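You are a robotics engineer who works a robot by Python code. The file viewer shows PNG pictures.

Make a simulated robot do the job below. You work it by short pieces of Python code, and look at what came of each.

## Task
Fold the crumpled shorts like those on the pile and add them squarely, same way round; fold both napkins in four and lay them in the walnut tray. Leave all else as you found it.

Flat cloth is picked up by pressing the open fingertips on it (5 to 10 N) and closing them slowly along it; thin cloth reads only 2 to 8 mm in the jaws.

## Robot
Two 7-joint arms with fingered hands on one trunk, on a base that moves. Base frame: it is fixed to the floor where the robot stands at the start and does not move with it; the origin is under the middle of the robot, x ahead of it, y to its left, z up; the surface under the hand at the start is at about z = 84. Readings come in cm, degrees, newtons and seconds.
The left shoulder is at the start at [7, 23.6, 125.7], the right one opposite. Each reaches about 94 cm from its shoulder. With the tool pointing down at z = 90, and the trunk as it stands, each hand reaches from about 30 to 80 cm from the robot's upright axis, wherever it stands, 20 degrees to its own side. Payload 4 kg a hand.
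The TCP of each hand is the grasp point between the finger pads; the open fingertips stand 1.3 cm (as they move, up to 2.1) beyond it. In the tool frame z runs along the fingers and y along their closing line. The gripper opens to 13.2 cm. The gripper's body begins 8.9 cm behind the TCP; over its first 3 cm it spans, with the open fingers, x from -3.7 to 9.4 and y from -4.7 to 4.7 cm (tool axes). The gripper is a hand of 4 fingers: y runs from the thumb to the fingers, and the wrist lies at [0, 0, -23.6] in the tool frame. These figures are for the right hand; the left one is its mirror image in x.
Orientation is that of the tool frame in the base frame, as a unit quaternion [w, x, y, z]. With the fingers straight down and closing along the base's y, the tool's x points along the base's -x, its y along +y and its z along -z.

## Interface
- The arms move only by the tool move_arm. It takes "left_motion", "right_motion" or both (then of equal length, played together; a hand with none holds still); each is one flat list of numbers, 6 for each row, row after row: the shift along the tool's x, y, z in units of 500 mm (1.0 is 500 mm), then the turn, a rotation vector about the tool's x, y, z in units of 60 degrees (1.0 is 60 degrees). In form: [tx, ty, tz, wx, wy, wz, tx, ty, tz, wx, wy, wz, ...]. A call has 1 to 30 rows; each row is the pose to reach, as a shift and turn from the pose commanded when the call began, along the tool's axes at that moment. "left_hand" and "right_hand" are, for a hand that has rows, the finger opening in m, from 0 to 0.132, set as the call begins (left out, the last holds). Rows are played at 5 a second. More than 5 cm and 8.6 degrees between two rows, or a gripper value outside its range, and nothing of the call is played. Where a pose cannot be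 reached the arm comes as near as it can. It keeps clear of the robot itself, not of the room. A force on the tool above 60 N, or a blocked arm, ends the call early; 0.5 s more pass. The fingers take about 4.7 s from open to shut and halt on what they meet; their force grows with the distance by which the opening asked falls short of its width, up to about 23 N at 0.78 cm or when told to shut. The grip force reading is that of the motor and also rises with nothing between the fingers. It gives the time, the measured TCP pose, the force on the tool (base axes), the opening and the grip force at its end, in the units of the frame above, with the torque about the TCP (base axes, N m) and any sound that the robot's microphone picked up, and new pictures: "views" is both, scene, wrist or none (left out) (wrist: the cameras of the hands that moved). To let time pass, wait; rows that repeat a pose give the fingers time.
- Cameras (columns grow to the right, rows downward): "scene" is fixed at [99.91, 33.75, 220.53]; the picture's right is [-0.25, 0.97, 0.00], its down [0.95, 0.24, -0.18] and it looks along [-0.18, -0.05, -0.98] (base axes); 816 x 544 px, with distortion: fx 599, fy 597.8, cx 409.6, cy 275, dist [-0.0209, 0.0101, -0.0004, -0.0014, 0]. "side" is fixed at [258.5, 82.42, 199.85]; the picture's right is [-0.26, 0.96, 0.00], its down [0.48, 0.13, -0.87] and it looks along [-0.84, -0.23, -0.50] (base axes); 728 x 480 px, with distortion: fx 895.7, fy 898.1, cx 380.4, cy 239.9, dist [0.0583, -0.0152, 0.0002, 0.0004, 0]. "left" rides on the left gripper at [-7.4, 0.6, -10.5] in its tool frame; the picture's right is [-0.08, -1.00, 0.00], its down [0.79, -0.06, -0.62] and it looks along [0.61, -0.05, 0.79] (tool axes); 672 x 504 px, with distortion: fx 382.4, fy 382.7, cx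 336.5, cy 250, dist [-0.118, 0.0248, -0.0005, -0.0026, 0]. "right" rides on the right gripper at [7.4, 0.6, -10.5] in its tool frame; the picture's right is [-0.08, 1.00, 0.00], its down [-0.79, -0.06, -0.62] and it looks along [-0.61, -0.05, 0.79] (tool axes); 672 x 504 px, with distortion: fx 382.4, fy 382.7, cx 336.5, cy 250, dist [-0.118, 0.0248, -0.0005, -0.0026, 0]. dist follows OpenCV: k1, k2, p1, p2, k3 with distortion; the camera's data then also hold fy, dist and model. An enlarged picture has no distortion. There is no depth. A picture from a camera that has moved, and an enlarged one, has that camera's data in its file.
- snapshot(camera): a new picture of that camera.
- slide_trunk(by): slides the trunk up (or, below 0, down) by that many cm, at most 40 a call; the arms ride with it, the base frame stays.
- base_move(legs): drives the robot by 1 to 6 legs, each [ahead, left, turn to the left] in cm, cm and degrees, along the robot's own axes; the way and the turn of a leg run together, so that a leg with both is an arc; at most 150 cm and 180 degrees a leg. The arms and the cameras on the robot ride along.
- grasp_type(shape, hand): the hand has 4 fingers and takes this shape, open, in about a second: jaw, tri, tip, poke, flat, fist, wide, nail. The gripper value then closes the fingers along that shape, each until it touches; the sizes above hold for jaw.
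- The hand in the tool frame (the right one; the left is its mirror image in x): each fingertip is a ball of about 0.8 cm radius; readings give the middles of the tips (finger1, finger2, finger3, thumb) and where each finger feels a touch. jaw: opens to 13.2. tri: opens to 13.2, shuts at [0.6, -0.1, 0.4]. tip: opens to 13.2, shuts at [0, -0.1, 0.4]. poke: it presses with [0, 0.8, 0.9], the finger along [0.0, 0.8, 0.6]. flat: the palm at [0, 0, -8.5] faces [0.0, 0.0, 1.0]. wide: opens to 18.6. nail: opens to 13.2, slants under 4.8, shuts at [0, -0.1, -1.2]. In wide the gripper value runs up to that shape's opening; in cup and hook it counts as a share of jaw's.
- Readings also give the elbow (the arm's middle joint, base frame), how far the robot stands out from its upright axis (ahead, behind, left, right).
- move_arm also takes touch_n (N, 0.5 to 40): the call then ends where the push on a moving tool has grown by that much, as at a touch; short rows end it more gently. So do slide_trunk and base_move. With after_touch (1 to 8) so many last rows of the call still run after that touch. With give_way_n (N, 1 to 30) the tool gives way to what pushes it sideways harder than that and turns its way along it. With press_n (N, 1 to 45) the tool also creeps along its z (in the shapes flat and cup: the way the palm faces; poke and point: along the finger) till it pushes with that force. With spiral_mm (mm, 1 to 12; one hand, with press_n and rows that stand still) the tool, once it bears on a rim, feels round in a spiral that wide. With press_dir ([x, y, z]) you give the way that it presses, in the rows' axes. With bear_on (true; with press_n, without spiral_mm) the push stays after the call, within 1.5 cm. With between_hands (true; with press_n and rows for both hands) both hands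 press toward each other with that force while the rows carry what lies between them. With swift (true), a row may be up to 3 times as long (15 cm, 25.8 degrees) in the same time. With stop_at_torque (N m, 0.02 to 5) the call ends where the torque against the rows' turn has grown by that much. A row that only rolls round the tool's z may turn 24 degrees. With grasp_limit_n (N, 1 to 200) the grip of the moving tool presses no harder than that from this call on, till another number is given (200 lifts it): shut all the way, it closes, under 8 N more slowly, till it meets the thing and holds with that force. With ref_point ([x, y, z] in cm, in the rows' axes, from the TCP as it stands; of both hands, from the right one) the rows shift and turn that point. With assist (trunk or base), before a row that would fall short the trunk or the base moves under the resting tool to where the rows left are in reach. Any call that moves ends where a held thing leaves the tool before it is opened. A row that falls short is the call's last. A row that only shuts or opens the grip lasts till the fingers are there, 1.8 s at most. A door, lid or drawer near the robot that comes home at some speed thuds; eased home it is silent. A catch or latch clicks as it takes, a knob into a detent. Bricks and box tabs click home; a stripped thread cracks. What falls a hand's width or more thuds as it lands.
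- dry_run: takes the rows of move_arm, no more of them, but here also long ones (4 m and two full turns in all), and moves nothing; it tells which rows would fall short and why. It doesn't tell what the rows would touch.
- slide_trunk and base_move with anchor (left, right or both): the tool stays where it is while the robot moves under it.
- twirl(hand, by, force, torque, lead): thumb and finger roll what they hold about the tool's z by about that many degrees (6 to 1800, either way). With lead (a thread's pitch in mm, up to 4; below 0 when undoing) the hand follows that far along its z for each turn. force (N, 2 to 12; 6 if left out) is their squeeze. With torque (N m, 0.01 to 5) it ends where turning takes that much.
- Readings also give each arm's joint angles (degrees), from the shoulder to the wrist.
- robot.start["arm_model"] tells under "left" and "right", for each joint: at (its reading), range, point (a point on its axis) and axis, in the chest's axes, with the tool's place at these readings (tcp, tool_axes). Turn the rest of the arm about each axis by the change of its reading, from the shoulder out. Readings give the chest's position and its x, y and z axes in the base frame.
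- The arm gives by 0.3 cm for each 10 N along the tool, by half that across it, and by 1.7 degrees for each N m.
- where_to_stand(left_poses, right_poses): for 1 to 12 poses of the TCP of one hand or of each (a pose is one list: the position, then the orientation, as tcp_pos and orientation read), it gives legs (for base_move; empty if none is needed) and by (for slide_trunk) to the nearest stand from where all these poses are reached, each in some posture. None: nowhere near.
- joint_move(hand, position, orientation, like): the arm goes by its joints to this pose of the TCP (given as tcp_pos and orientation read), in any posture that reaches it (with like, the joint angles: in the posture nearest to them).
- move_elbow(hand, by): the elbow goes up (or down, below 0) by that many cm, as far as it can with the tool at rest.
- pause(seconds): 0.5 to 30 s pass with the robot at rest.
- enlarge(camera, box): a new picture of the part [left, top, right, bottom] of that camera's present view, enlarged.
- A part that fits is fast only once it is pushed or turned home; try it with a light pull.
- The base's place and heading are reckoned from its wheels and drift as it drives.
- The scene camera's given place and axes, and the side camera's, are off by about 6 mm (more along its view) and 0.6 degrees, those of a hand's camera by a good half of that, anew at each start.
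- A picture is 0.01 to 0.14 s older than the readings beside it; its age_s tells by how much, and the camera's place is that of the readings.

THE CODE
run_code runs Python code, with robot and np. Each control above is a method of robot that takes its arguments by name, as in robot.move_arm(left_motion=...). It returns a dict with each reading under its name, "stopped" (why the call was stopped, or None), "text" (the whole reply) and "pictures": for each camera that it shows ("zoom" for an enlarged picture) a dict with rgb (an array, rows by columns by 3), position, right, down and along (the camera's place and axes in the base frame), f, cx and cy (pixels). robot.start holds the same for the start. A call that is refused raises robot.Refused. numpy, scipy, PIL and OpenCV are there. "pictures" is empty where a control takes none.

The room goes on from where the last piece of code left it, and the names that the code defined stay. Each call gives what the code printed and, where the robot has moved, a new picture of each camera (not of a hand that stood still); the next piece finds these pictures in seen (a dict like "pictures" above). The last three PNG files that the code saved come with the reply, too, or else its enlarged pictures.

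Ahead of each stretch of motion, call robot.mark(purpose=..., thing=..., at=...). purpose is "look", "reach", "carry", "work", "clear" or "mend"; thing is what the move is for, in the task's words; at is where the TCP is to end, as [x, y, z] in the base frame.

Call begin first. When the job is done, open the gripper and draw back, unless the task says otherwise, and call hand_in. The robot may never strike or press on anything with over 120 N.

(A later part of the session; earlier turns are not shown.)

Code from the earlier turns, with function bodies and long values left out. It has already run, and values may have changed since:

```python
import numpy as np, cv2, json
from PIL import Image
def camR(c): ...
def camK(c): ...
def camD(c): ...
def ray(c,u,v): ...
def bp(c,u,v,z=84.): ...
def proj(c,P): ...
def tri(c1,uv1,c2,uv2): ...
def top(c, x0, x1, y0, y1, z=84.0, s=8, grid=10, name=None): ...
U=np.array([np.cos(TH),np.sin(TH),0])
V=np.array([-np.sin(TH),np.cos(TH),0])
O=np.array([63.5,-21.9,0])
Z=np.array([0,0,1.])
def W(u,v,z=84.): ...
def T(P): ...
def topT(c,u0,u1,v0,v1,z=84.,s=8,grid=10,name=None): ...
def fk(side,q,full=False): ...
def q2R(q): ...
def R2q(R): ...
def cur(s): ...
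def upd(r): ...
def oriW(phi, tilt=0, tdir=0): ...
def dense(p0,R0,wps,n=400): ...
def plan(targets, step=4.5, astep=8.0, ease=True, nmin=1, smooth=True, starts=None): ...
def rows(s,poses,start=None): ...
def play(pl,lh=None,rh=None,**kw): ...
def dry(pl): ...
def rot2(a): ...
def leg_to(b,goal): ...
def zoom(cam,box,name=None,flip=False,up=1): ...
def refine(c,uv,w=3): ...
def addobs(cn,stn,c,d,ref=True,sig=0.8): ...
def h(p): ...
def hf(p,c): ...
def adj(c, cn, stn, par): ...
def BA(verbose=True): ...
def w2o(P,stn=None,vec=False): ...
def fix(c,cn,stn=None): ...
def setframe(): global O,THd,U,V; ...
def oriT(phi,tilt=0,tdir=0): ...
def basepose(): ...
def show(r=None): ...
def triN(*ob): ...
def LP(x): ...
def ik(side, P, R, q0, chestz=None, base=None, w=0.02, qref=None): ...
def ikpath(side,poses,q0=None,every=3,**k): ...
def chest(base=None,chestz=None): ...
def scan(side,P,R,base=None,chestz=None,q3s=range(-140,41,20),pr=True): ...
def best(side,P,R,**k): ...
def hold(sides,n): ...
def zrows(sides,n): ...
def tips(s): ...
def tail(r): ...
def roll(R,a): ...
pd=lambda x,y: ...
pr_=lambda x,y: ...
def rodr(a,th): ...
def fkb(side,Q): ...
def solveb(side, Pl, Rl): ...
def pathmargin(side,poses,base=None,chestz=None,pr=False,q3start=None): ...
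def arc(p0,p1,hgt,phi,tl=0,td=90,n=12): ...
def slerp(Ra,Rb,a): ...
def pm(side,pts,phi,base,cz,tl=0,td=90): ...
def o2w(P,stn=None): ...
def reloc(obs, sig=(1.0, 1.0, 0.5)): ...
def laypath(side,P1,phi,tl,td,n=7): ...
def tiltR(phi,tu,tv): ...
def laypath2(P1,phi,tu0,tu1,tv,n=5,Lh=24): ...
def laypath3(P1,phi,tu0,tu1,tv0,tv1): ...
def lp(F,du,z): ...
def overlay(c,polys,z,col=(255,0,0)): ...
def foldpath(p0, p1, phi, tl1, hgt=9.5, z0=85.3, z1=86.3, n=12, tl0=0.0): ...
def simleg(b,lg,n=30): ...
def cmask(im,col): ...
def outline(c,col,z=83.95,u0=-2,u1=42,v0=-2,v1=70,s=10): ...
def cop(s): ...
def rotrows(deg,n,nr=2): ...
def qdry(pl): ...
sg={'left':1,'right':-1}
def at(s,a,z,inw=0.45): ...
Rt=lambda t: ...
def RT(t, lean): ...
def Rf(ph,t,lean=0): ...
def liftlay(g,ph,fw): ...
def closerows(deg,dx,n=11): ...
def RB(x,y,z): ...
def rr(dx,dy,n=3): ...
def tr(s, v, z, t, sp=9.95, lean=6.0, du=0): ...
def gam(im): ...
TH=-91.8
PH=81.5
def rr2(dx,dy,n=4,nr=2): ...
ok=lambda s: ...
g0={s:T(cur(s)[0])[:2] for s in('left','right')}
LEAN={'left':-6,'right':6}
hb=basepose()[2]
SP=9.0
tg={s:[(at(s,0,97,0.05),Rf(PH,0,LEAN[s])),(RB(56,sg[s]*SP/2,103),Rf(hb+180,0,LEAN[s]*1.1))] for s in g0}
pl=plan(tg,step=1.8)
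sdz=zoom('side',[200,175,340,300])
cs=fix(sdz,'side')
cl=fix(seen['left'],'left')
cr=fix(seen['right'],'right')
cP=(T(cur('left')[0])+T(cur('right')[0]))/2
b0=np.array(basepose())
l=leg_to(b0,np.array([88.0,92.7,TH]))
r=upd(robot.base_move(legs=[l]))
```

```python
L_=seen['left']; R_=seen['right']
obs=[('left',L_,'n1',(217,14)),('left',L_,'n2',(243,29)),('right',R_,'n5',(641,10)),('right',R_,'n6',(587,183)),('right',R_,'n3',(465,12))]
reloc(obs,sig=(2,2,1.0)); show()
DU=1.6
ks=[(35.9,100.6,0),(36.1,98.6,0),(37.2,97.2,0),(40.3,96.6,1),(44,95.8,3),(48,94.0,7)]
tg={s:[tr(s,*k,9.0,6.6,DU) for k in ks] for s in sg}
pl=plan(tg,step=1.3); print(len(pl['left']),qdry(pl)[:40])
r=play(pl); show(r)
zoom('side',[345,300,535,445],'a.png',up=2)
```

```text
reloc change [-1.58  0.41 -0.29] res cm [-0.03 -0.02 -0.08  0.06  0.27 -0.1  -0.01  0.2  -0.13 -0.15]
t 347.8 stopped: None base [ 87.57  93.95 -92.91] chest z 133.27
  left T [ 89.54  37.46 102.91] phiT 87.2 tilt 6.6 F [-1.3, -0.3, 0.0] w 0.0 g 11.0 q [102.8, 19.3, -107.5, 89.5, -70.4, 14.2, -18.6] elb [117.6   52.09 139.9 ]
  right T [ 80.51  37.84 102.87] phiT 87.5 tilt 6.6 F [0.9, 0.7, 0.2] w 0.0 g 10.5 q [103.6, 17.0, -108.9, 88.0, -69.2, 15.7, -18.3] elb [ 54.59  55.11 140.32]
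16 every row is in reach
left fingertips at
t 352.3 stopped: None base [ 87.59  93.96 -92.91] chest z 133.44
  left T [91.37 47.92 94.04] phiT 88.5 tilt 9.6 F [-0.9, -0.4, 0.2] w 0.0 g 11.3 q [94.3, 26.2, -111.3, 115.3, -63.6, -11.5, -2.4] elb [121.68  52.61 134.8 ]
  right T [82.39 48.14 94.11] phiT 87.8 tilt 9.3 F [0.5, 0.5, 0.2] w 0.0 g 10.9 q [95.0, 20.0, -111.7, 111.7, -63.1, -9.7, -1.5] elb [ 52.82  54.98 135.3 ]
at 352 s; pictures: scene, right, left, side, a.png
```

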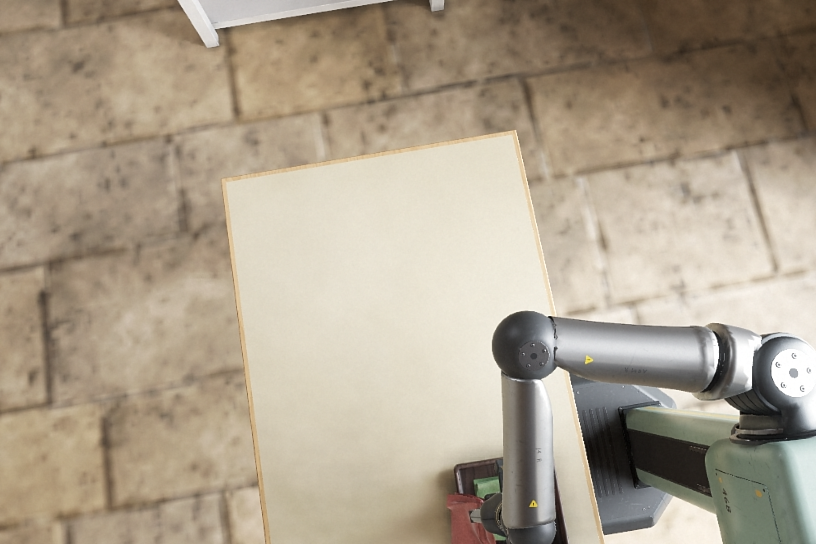

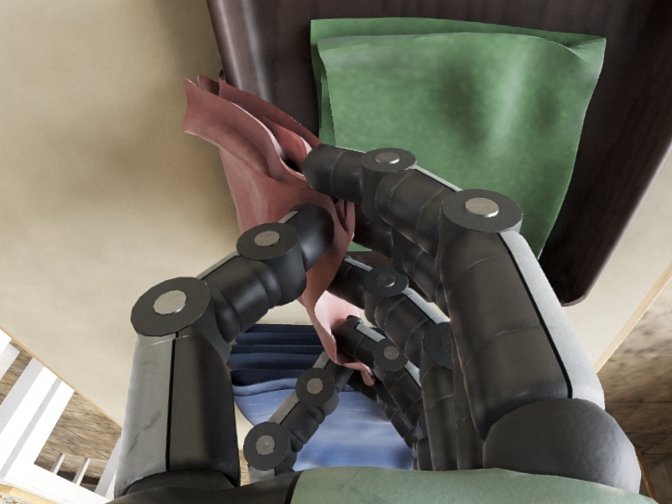

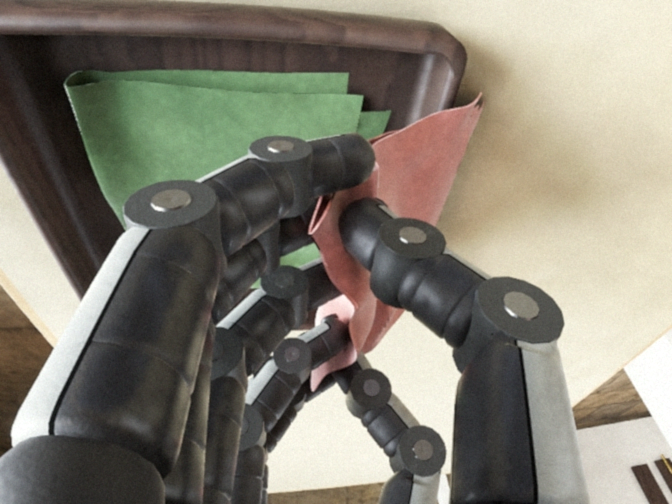

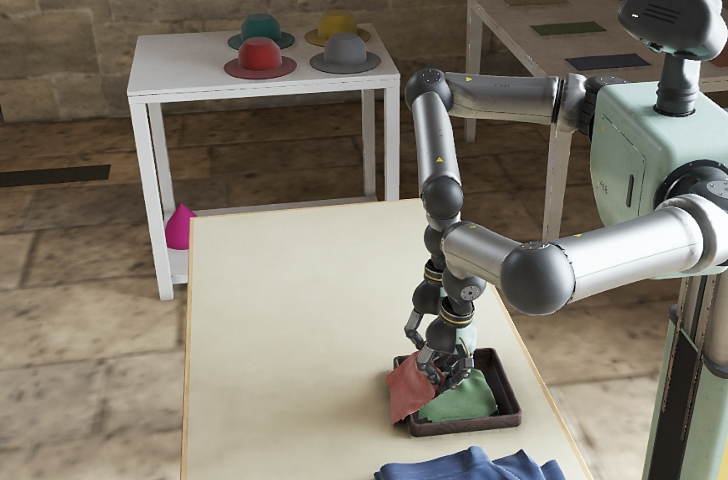

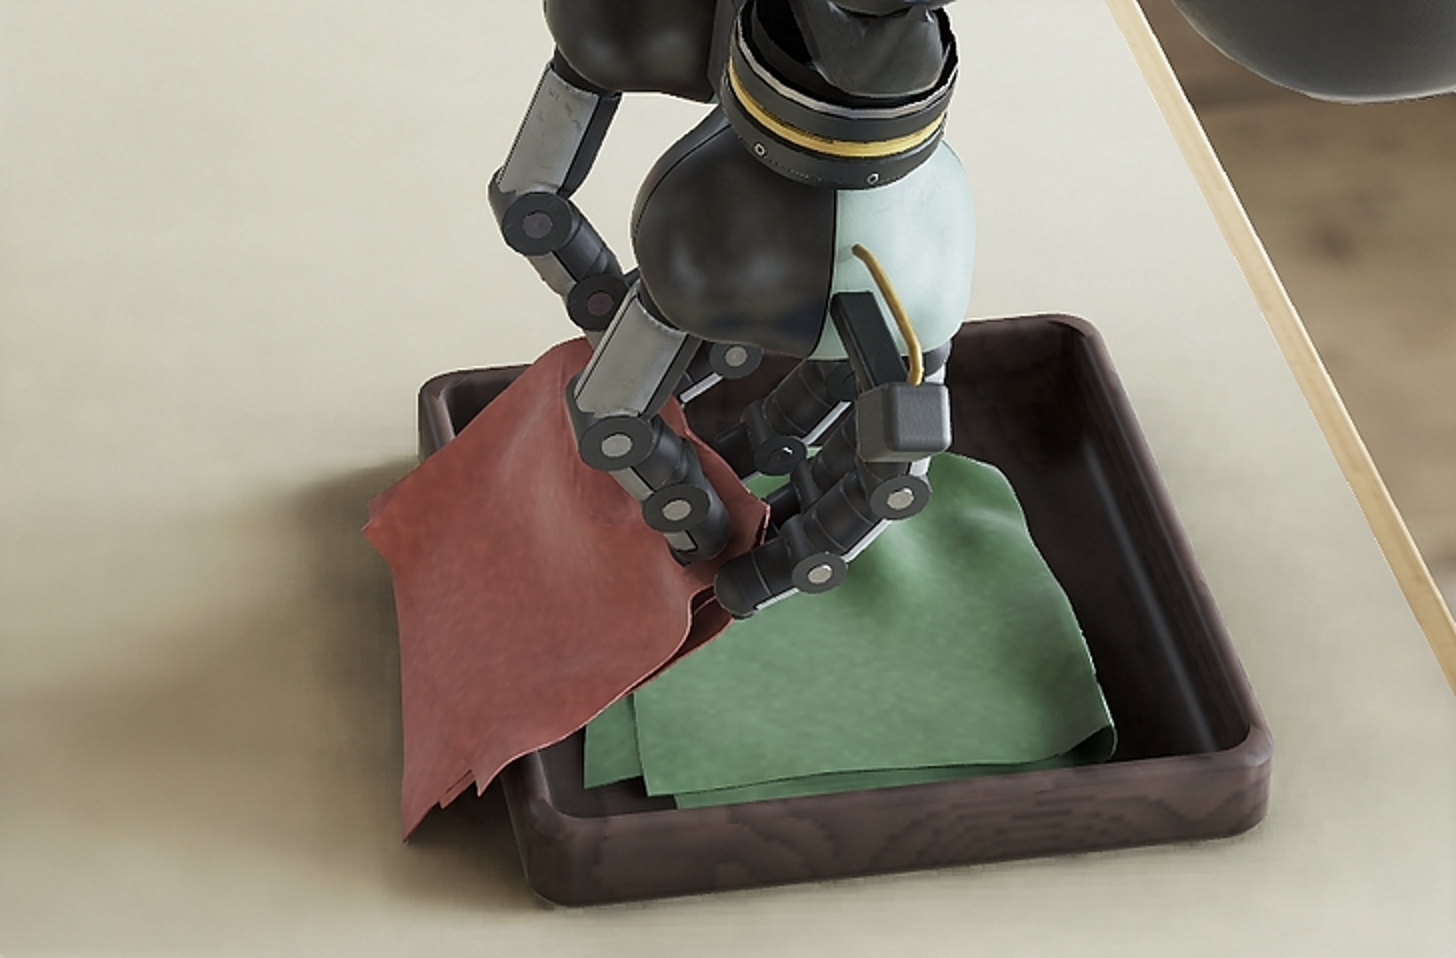

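```python
for s in sg: print(s,T(cur(s)[0]))
zoom('side',[375,300,545,445],'a.png',up=2)
```

```text
left [91.37 47.92 94.04]
right [82.39 48.14 94.11]
at 352 s; pictures: a.png
```

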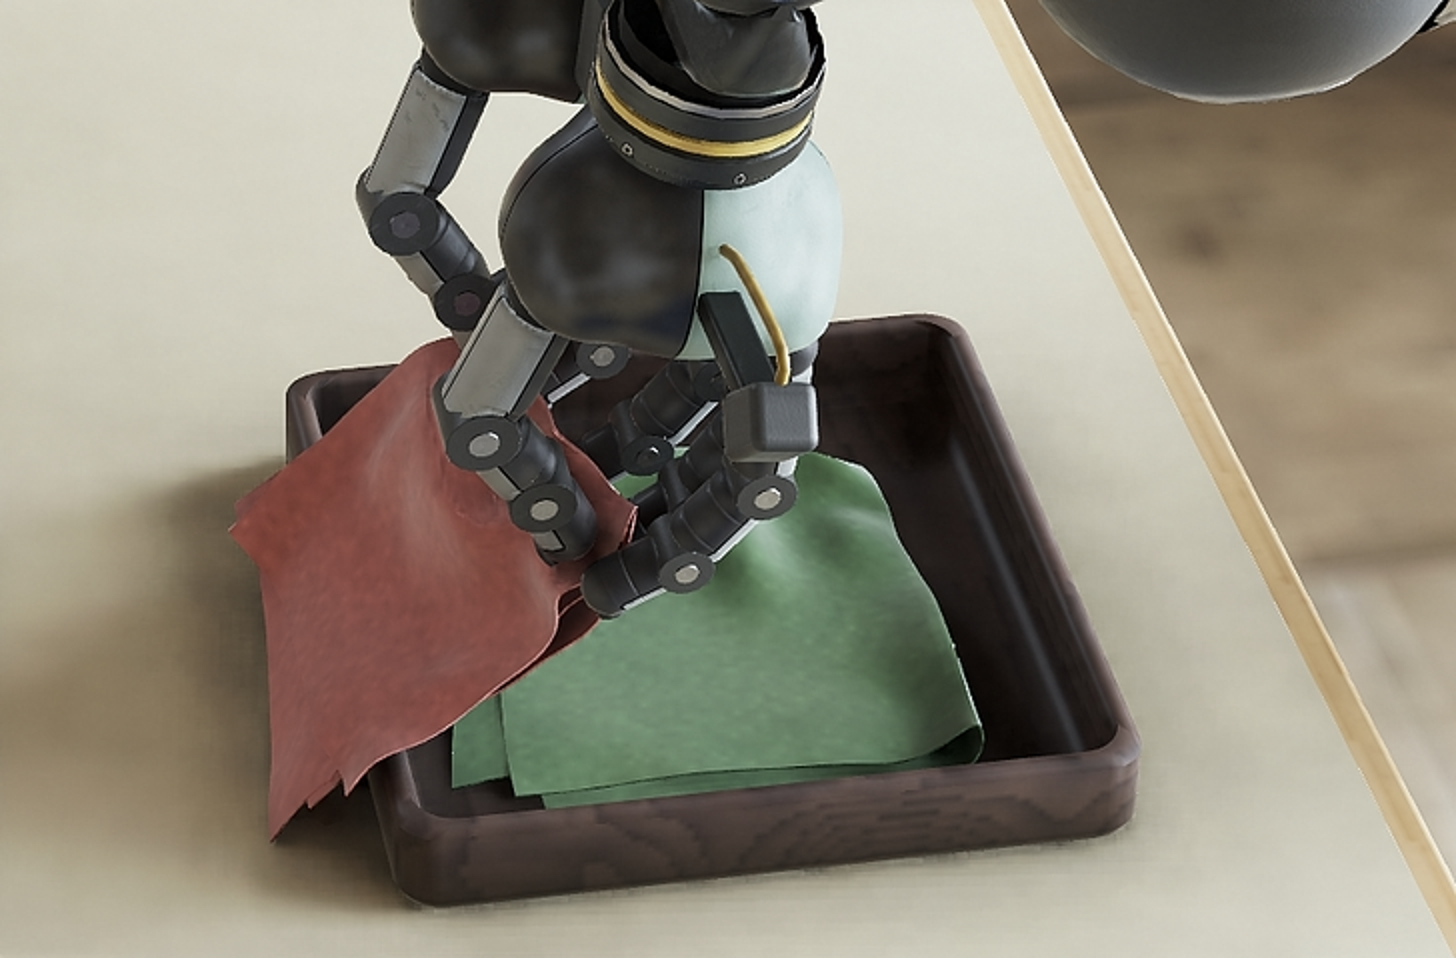

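```python
ks=[(52.5,91.3,11),(58.3,87.9,16)]
tg={s:[tr(s,*k,9.0,6.6,DU) for k in ks] for s in sg}
pl=plan(tg,step=1.3)
print(qdry(pl)[:400])
robot.mark(purpose='carry',thing='pink napkin',at=[float(x) for x in tg['right'][-1][0]])
r=play(pl); show(r)
zoom('side',[375,310,545,445],'a.png',up=2)
```

```text
every row is in reach
left fingertips at the last pose, as now bent (base frame): [[133.3, 64.8, 87.4], [130.8, 64.8, 87.1], [129.0, 63.2, 87.7], [131.4, 63.3, 87.9]]
right fingertips at the last pose, as now bent (base frame): [[120.6, 60.2, 87.3], [122.5, 61.9, 87.1], [124.9, 61.7, 87.7], [123.0, 60.2, 87.9]]
t 354.9 stopped: None base [ 87.59  93.96 -92.91] chest z 133.22
  left T [91.58 58.06 87.85] phiT 89.2 tilt 17.3 F [-1.1, -0.5, 0.5] w 0.0 g 10.7 q [85.2, 18.6, -119.9, 129.3, -66.0, -40.5, 17.6] elb [117.45  51.73 128.79]
  right T [82.65 58.44 87.77] phiT 87.5 tilt 17.6 F [0.1, 0.5, -0.1] w 0.0 g 11.0 q [86.2, 13.4, -120.3, 126.8, -64.7, -39.0, 17.6] elb [ 56.49  54.15 129.39]
at 355 s; pictures: scene, right, left, side, a.png
```

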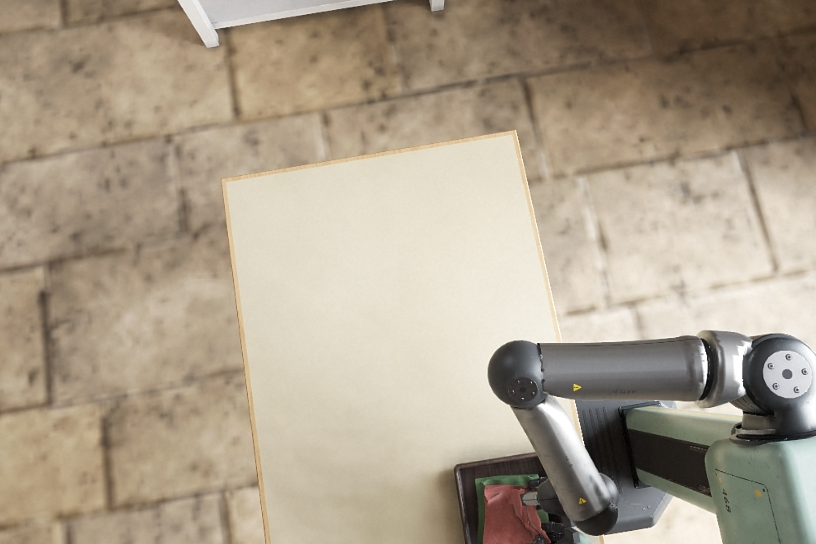

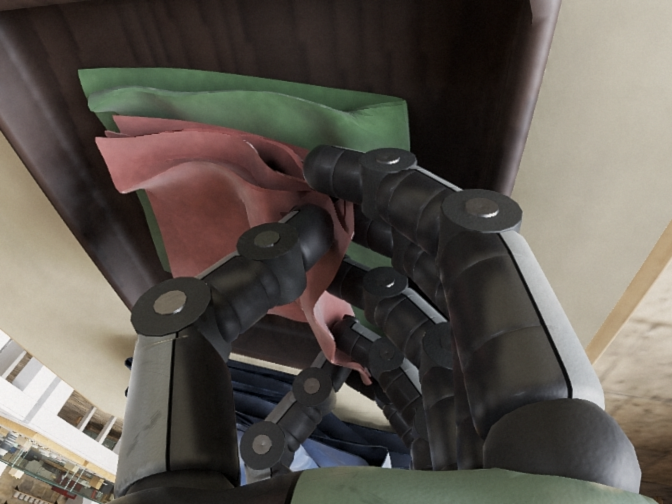

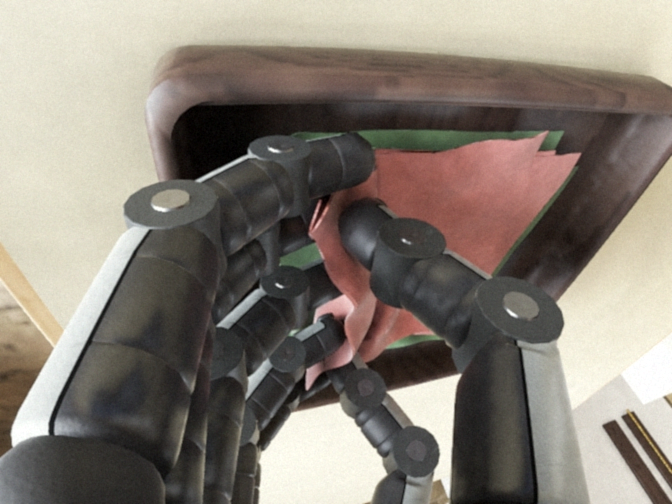

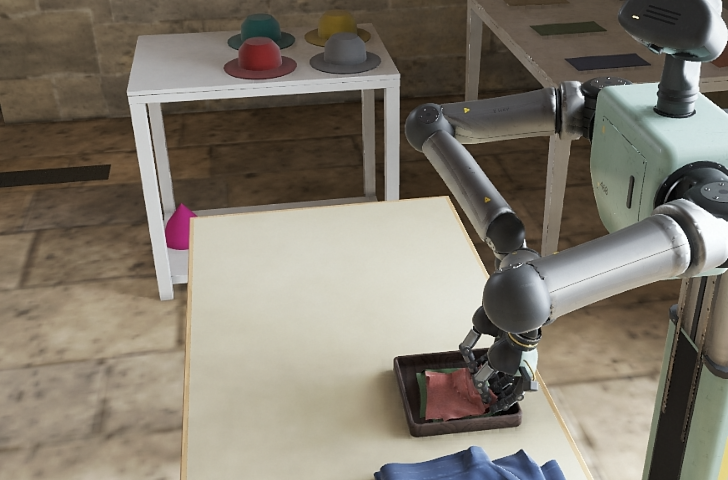

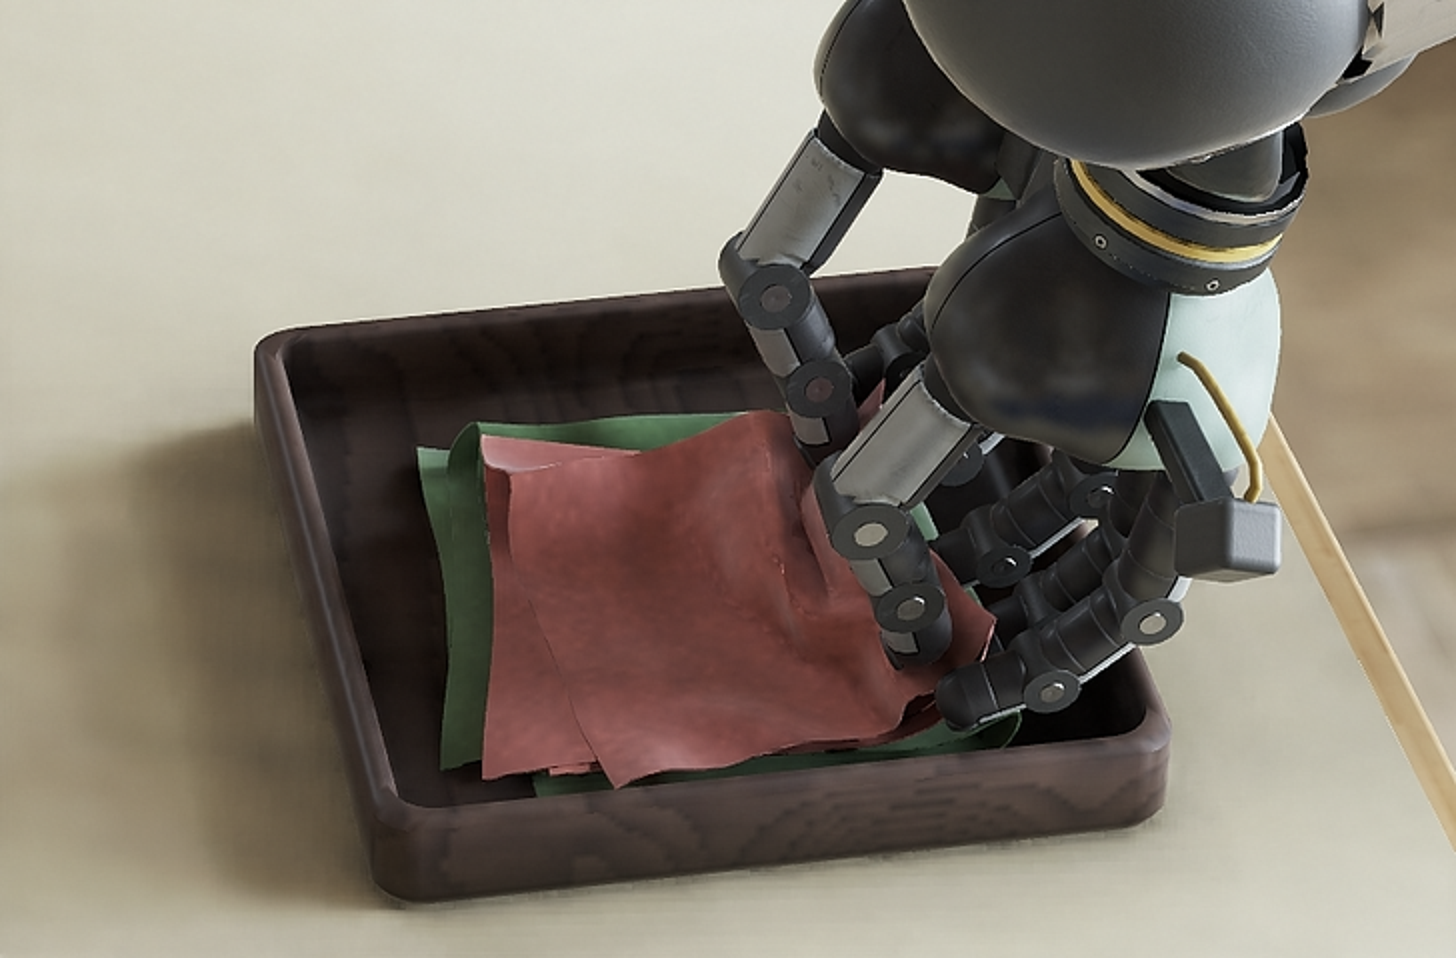

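```python
rel=[(58.4,88.0,16),(58.5,88.2,16),(58.7,88.5,15),(59.0,88.8,14),(59.4,89.1,12),(60.1,89.4,10),(60.8,89.9,8),(61.3,90.7,6),(61.5,92.0,4),(61.5,93.7,3)]
pl={s:[tr(s,*k,9.0,6.6,DU) for k in rel] for s in sg}
print(qdry(pl)[:300])
robot.mark(purpose='clear',thing='pink napkin',at=[float(x) for x in pl['right'][-1][0]])
r=play(pl,lh=2.4,rh=2.4); show(r)
zoom('side',[375,310,545,445],'a.png',up=2)
```

```text
every row is in reach
left fingertips at the last pose, as now bent (base frame): [[132.1, 67.9, 93.2], [129.6, 68.0, 93.1], [127.8, 66.3, 93.5], [130.3, 66.4, 93.5]]
right fingertips at the last pose, as now bent (base frame): [[119.5, 63.2, 93.1], [121.3, 64.9, 93.2], [123.8, 64.7, 93.6], [121.9, 
t 357.4 stopped: None base [ 87.59  93.96 -92.91] chest z 133.26
  left T [91.57 61.35 93.66] phiT 88.4 tilt 7.0 F [-0.3, 0.4, 0.4] w 2.4 g 0.1 q [91.8, 22.3, -111.3, 134.3, -68.9, -18.4, 19.7] elb [119.46  51.9  133.22]
  right T [82.68 61.59 93.75] phiT 87.5 tilt 7.5 F [-0.3, 0.3, -0.1] w 2.3 g 0.1 q [93.2, 17.9, -111.8, 131.5, -66.7, -16.6, 19.2] elb [ 53.96  54.61 134.01]
at 357 s; pictures: scene, right, left, side, a.png
```

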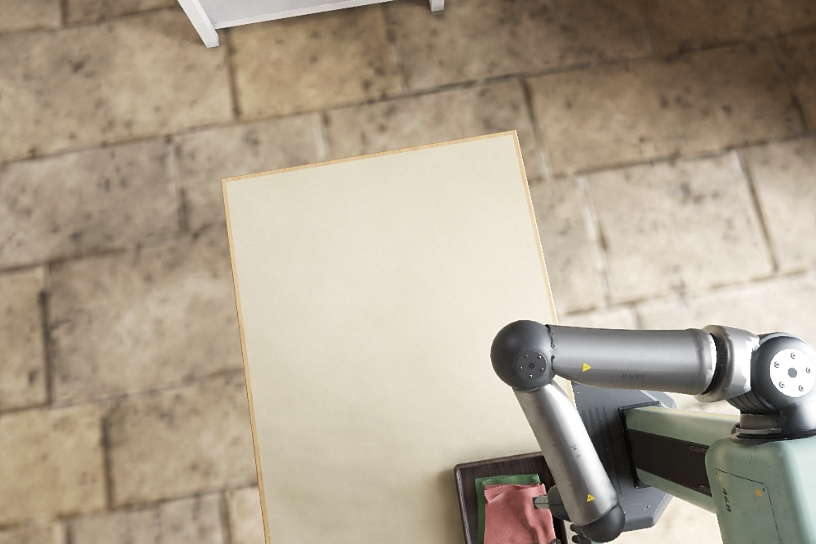

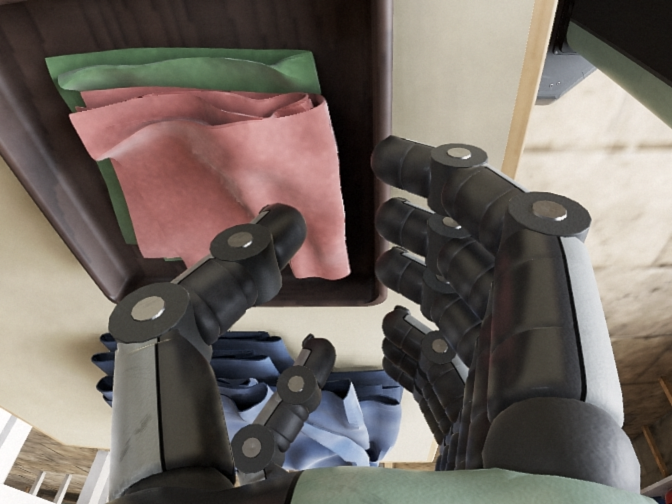

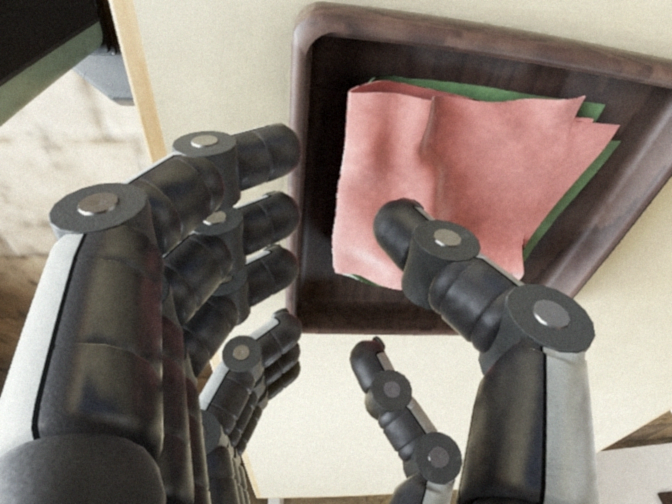

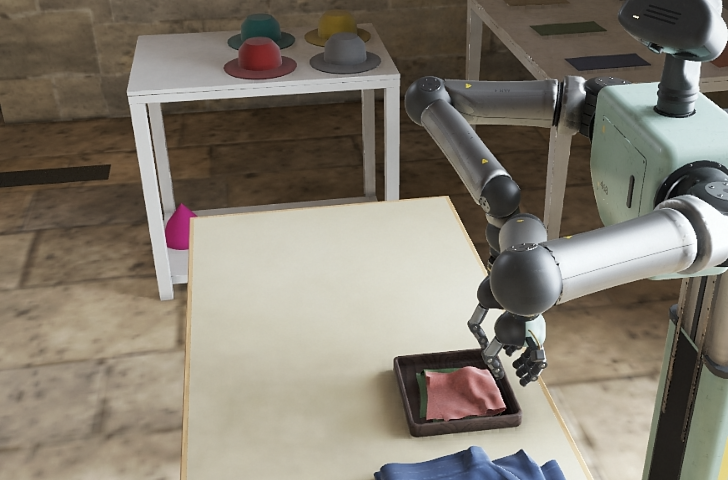

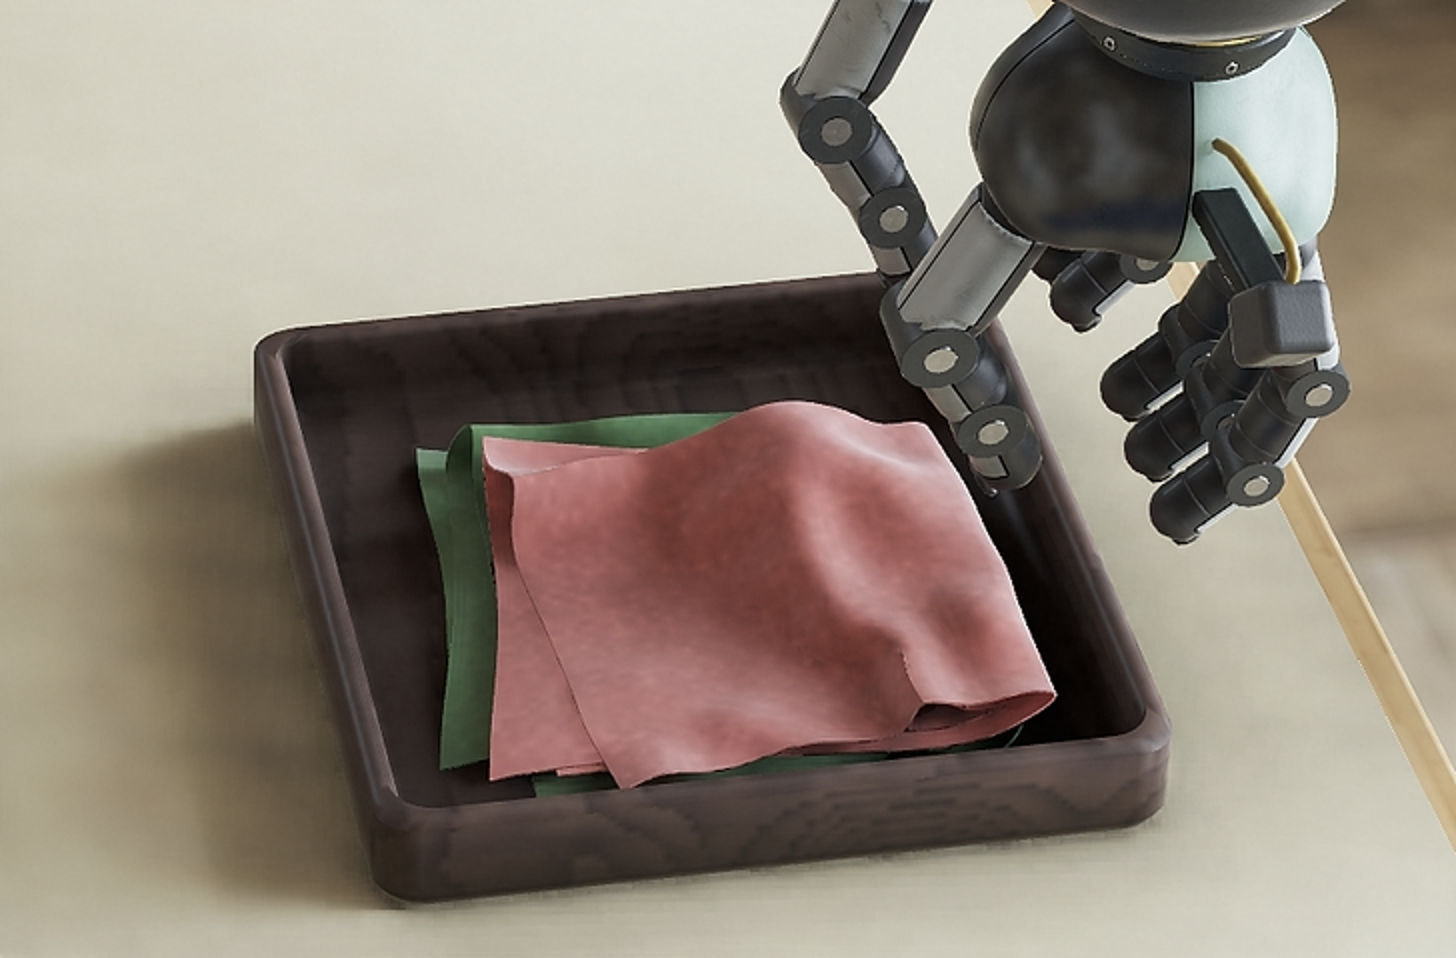

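```python
zR=zoom('right',[30,30,390,300],'b.png',up=2)
zL=zoom('left',[310,50,650,305],'c.png',up=2)
zS=zoom('scene',[440,440,596,544],'d.png',up=2)
print(zR['rgb'].shape,zL['rgb'].shape,zS['rgb'].shape)
```

```text
(506, 672, 3) (506, 672, 3) (542, 816, 3)
at 357 s; pictures: b.png, c.png, d.png
```

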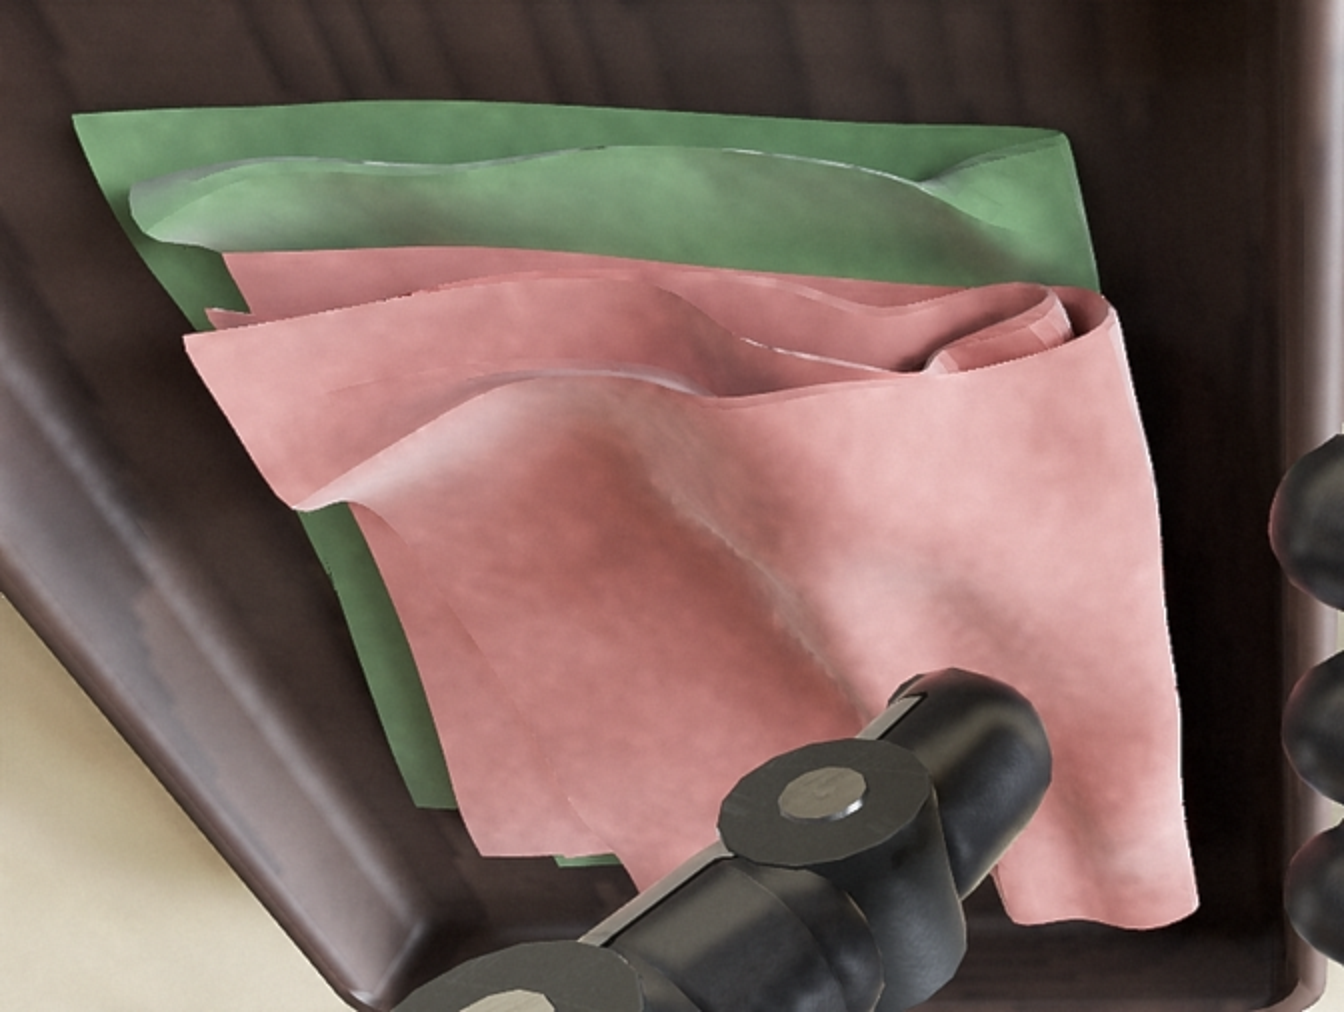

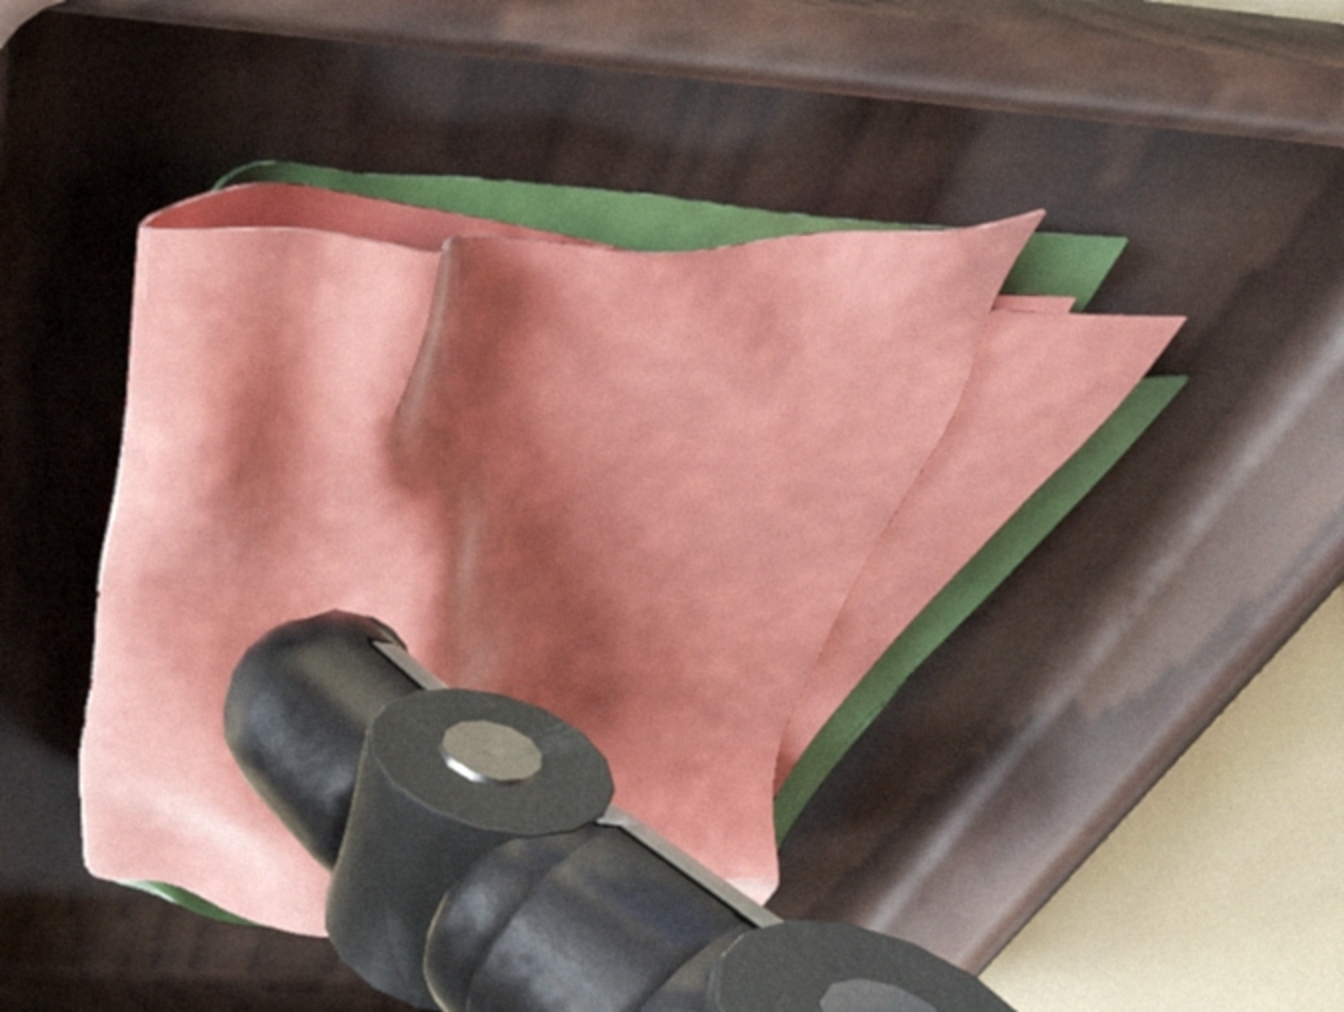

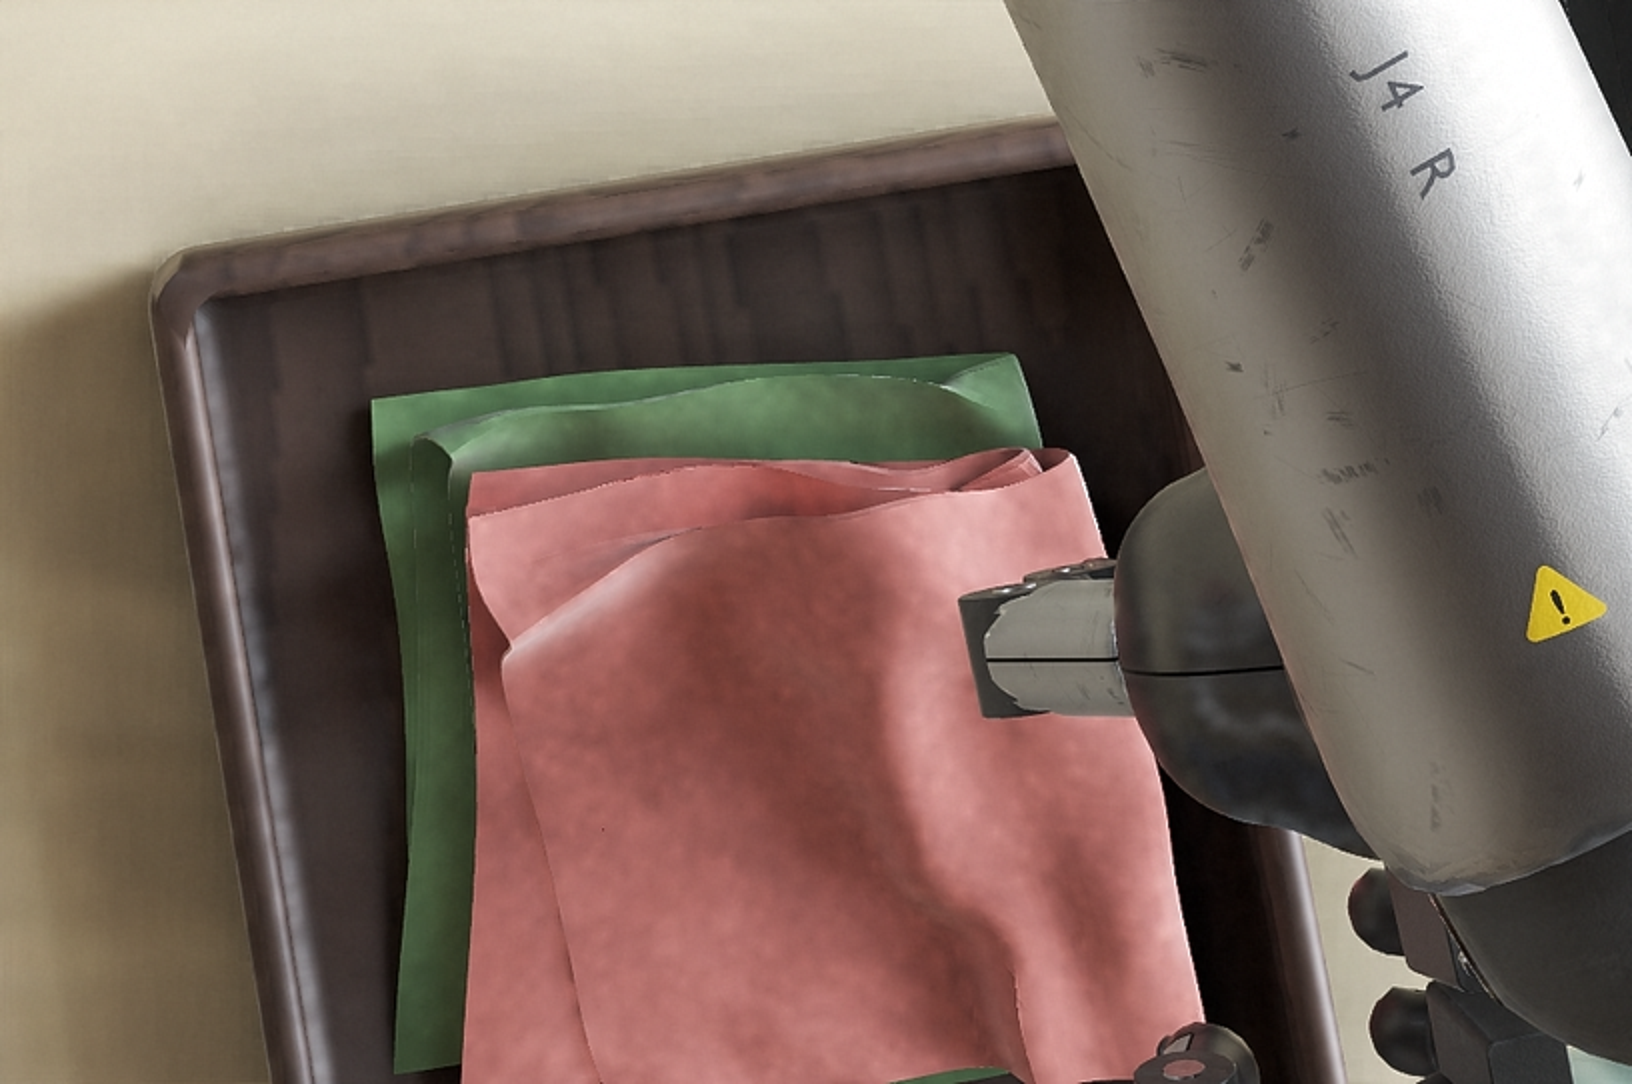

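```python
zD=zoom('side',[375,310,545,445])
cR=fix(zR,'right'); cL=fix(zL,'left'); cS=fix(zS,'scene'); cD=fix(zD,'side')
P={
'top corner free':[(cL,h((1043,210))),(cD,h((622,789)))],
'2nd corner free':[(cL,h((1186,318))),(cD,h((490,781))),(cR,h((483,855)))],
'3rd corner free':[(cL,h((1074,297))),(cD,h((557,775)))],
'near +u':[(cL,h((140,226))),(cD,h((1056,695))),(cR,h((1197,905)))],
'far -u':[(cR,h((184,337))),(cS,h((468,518))),(cD,h((483,437)))],
'near -u':[(cR,h((1112,308))),(cS,h((1072,453))),(cD,h((926,425)))],
'top far -u':[(cR,h((297,510))),(cS,h((504,655))),(cD,h((505,474)))],
'green far -u':[(cR,h((73,116))),(cS,h((372,401))),(cD,h((416,448)))],
'ridge':[(cL,h((450,240))),(cD,h((922,704)))],
}
for k,v in P.items(): print(k,*triN(*v))
# hump silhouette in side view, assuming u
for px in [(790,402),(720,422),(850,412),(650,450)]:
    d=ray(cD,*h(px)); o=np.array(cD['position'])
    print(px,[np.round(T(o+d*((u-T(o)[0])/(T(o+d)[0]-T(o)[0]))),1) for u in (81.5,83,84.5)])
im1=topT(cS,72,98,40,66,86.3,30,5); im2=topT(cR,72,98,40,66,86.3,30,5); im3=topT(cL,72,98,40,66,86.3,30,5)
Image.fromarray(np.hstack([im1,im2,im3])).save('a.png')
```

```text
top corner free [93.45 48.71 85.35] [0.11 0.11]
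2nd corner free [91.95 45.45 84.94] [0.2  0.19 0.02]
3rd corner free [92.13 47.25 84.94] [0.12 0.12]
near +u [93.17 60.72 86.42] [0.03 0.02 0.01]
far -u [80.18 47.93 86.71] [0.2  0.23 0.11]
near -u [81.25 60.66 86.27] [0.17 0.14 0.16]
top far -u [82.73 48.11 87.21] [0.33 0.35 0.28]
green far -u [77.85 46.57 84.66] [0.25 0.28 0.16]
ridge [93.3  56.96 86.8 ] [0.01 0.01]
(790, 402) [array([81.5, 56.4, 87.9]), array([83. , 55.9, 89.1]), array([84.5, 55.5, 90.4])]
(720, 422) [array([81.5, 54.4, 87.5]), array([83. , 53.9, 88.7]), array([84.5, 53.5, 89.9])]
(850, 412) [array([81.5, 58.2, 87.3]), array([83. , 57.7, 88.5]), array([84.5, 57.2, 89.8])]
(650, 450) [array([81.5, 52.4, 86.8]), array([83., 52., 88.]), array([84.5, 51.6, 89.2])]
at 357 s; pictures: none, as the robot has not moved
```

```python
from scipy import ndimage as ndi
def planeimg(c,z,s=12,u0=78,u1=96,v0=43,v1=63):
    us=np.arange(u0,u1,1/s); vs=np.arange(v0,v1,1/s)
    X,Y=np.meshgrid(us,vs,indexing='ij')
    Pp=O+X.reshape(-1,1)*U+Y.reshape(-1,1)*V+z*Z
    uv=proj(c,Pp).astype(np.float32)
    rgb=cv2.GaussianBlur(np.ascontiguousarray(c['rgb']),(0,0),1.2).astype(np.float32)
    im=cv2.remap(rgb,uv[:,0].reshape(X.shape),uv[:,1].reshape(X.shape),cv2.INTER_LINEAR)
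    m=(im[...,0]>1.15*im[...,1])&(im[...,0]>95)
    return im[...,1],m
def ncc(a,ma,b,mb,sig=9):
    m=(ma&mb).astype(np.float32); G=lambda x: cv2.GaussianBlur(x,(0,0),sig)
    w=G(m)+1e-4; A=G(a*m)/w; B=G(b*m)/w
    c=G(a*b*m)/w-A*B; va=G(a*a*m)/w-A*A; vb=G(b*b*m)/w-B*B
    return np.where((w>0.7)&(m>0),c/np.sqrt(np.maximum(va,0.3)*np.maximum(vb,0.3)),0)
zs=np.arange(84.5,90.6,0.15); S=[]
for z in zs:
    I=[planeimg(c,z) for c in (cR,cL,cS,cD)]
    sc=0
    for i in range(4):
        for j in range(i+1,4): sc=sc+ncc(*I[i],*I[j])
    S.append(sc)
S=np.array(S); Zm=zs[S.argmax(0)]; conf=S.max(0)
np.set_printoptions(linewidth=220)
print('v:     ',np.arange(46,62,1.0))
for u in np.arange(80,94.1,1.0):
    print(u,' '.join('%5.1f'%Zm[int((u-78)*12),int((v-43)*12)] if conf[int((u-78)*12),int((v-43)*12)]>1.8 else '   . ' for v in np.arange(46,62,1.0)))
```

```text
v:      [46. 47. 48. 49. 50. 51. 52. 53. 54. 55. 56. 57. 58. 59. 60. 61.]
80.0    .     .     .     .     .     .     .     .     .     .     .     .     .     .     .     . 
81.0    .     .     .     .     .     .     .   86.2    .     .     .     .     .     .     .     . 
82.0    .     .     .     .     .   86.9  86.8  86.8    .   87.7  87.8  87.7    .     .     .     . 
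83.0    .     .     .   85.7  85.9  86.6  86.3  86.6    .   87.4  87.5  87.5    .     .     .     . 
84.0    .     .     .   85.7  85.9  86.0  84.7  85.9    .   87.4  87.4  87.4    .     .     .     . 
85.0    .     .     .   85.3  85.4  85.4  85.6  85.4  85.0  86.9  86.8  86.9    .     .   86.6    . 
86.0    .     .   85.1  85.3  85.1  85.1  85.3  85.9  86.0  85.7  86.6  86.5    .   86.5  86.8    . 
87.0    .     .   85.3  85.3  85.0  85.0  85.3  85.7  85.9  86.5  86.3    .   85.9  86.6  86.9    . 
88.0    .     .   85.3  85.3  85.1  85.1  85.1  85.4  85.9  85.9  86.5  86.5  86.2  86.5  86.8    . 
89.0    .   85.4  85.4  85.4  85.4  85.4  85.1  85.4  85.0  86.2  86.5  86.5  86.5  86.6  86.8    . 
90.0    .   85.4  85.4  85.4  85.4  85.4  84.7  85.7  85.7  86.0  86.5  86.6  86.6  86.6  87.1    . 
91.0    .   85.3  85.3  85.3  85.3  85.3  85.6  85.7  85.7  85.9  86.5  86.6  86.6  86.6  86.9    . 
92.0    .     .     .   85.1    .   85.1  85.3  85.7  85.7  85.9  86.3  86.8  86.6  86.6  86.5    . 
93.0    .     .     .     .     .     .     .     .     .     .     .     .     .     .     .     . 
94.0    .     .     .     .     .     .     .     .     .     .     .     .     .     .     .     .
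at 357 s; pictures: none, as the robot has not moved
```

```python
for (v,z,t,sp,du) in [(58,106,0,26,0),(60,106,0,28,-1),(58,108,-5,26,-1),(60,108,-10,28,-1)]:
    tg={s:[tr(s,61.0,97.5,1,11,6.0,DU),tr(s,v,z,t,sp,3.0,du)] for s in sg}
    pl=plan(tg,step=1.6)
    print((v,z,t,sp),len(pl['left']),qdry(pl)[:60].replace('\n',' | '),[pathmargin(s,pl[s]) for s in sg])
```

```text
(58, 106, 0, 26) 12 every row is in reach | left fingertips at the last pose, as n [np.float64(5.5294926607535615), np.float64(6.994566503237849)]
(60, 106, 0, 28) 13 every row is in reach | left fingertips at the last pose, as n [np.float64(2.1550233598219677), np.float64(2.124723034178089)]
(58, 108, -5, 26) 14 every row is in reach | left fingertips at the last pose, as n [np.float64(7.271918304850004), np.float64(9.330636981911056)]
(60, 108, -10, 28) 14 every row is in reach | left fingertips at the last pose, as n [np.float64(7.698862824888465), np.float64(9.629384970102109)]
at 357 s; pictures: scene, side
```

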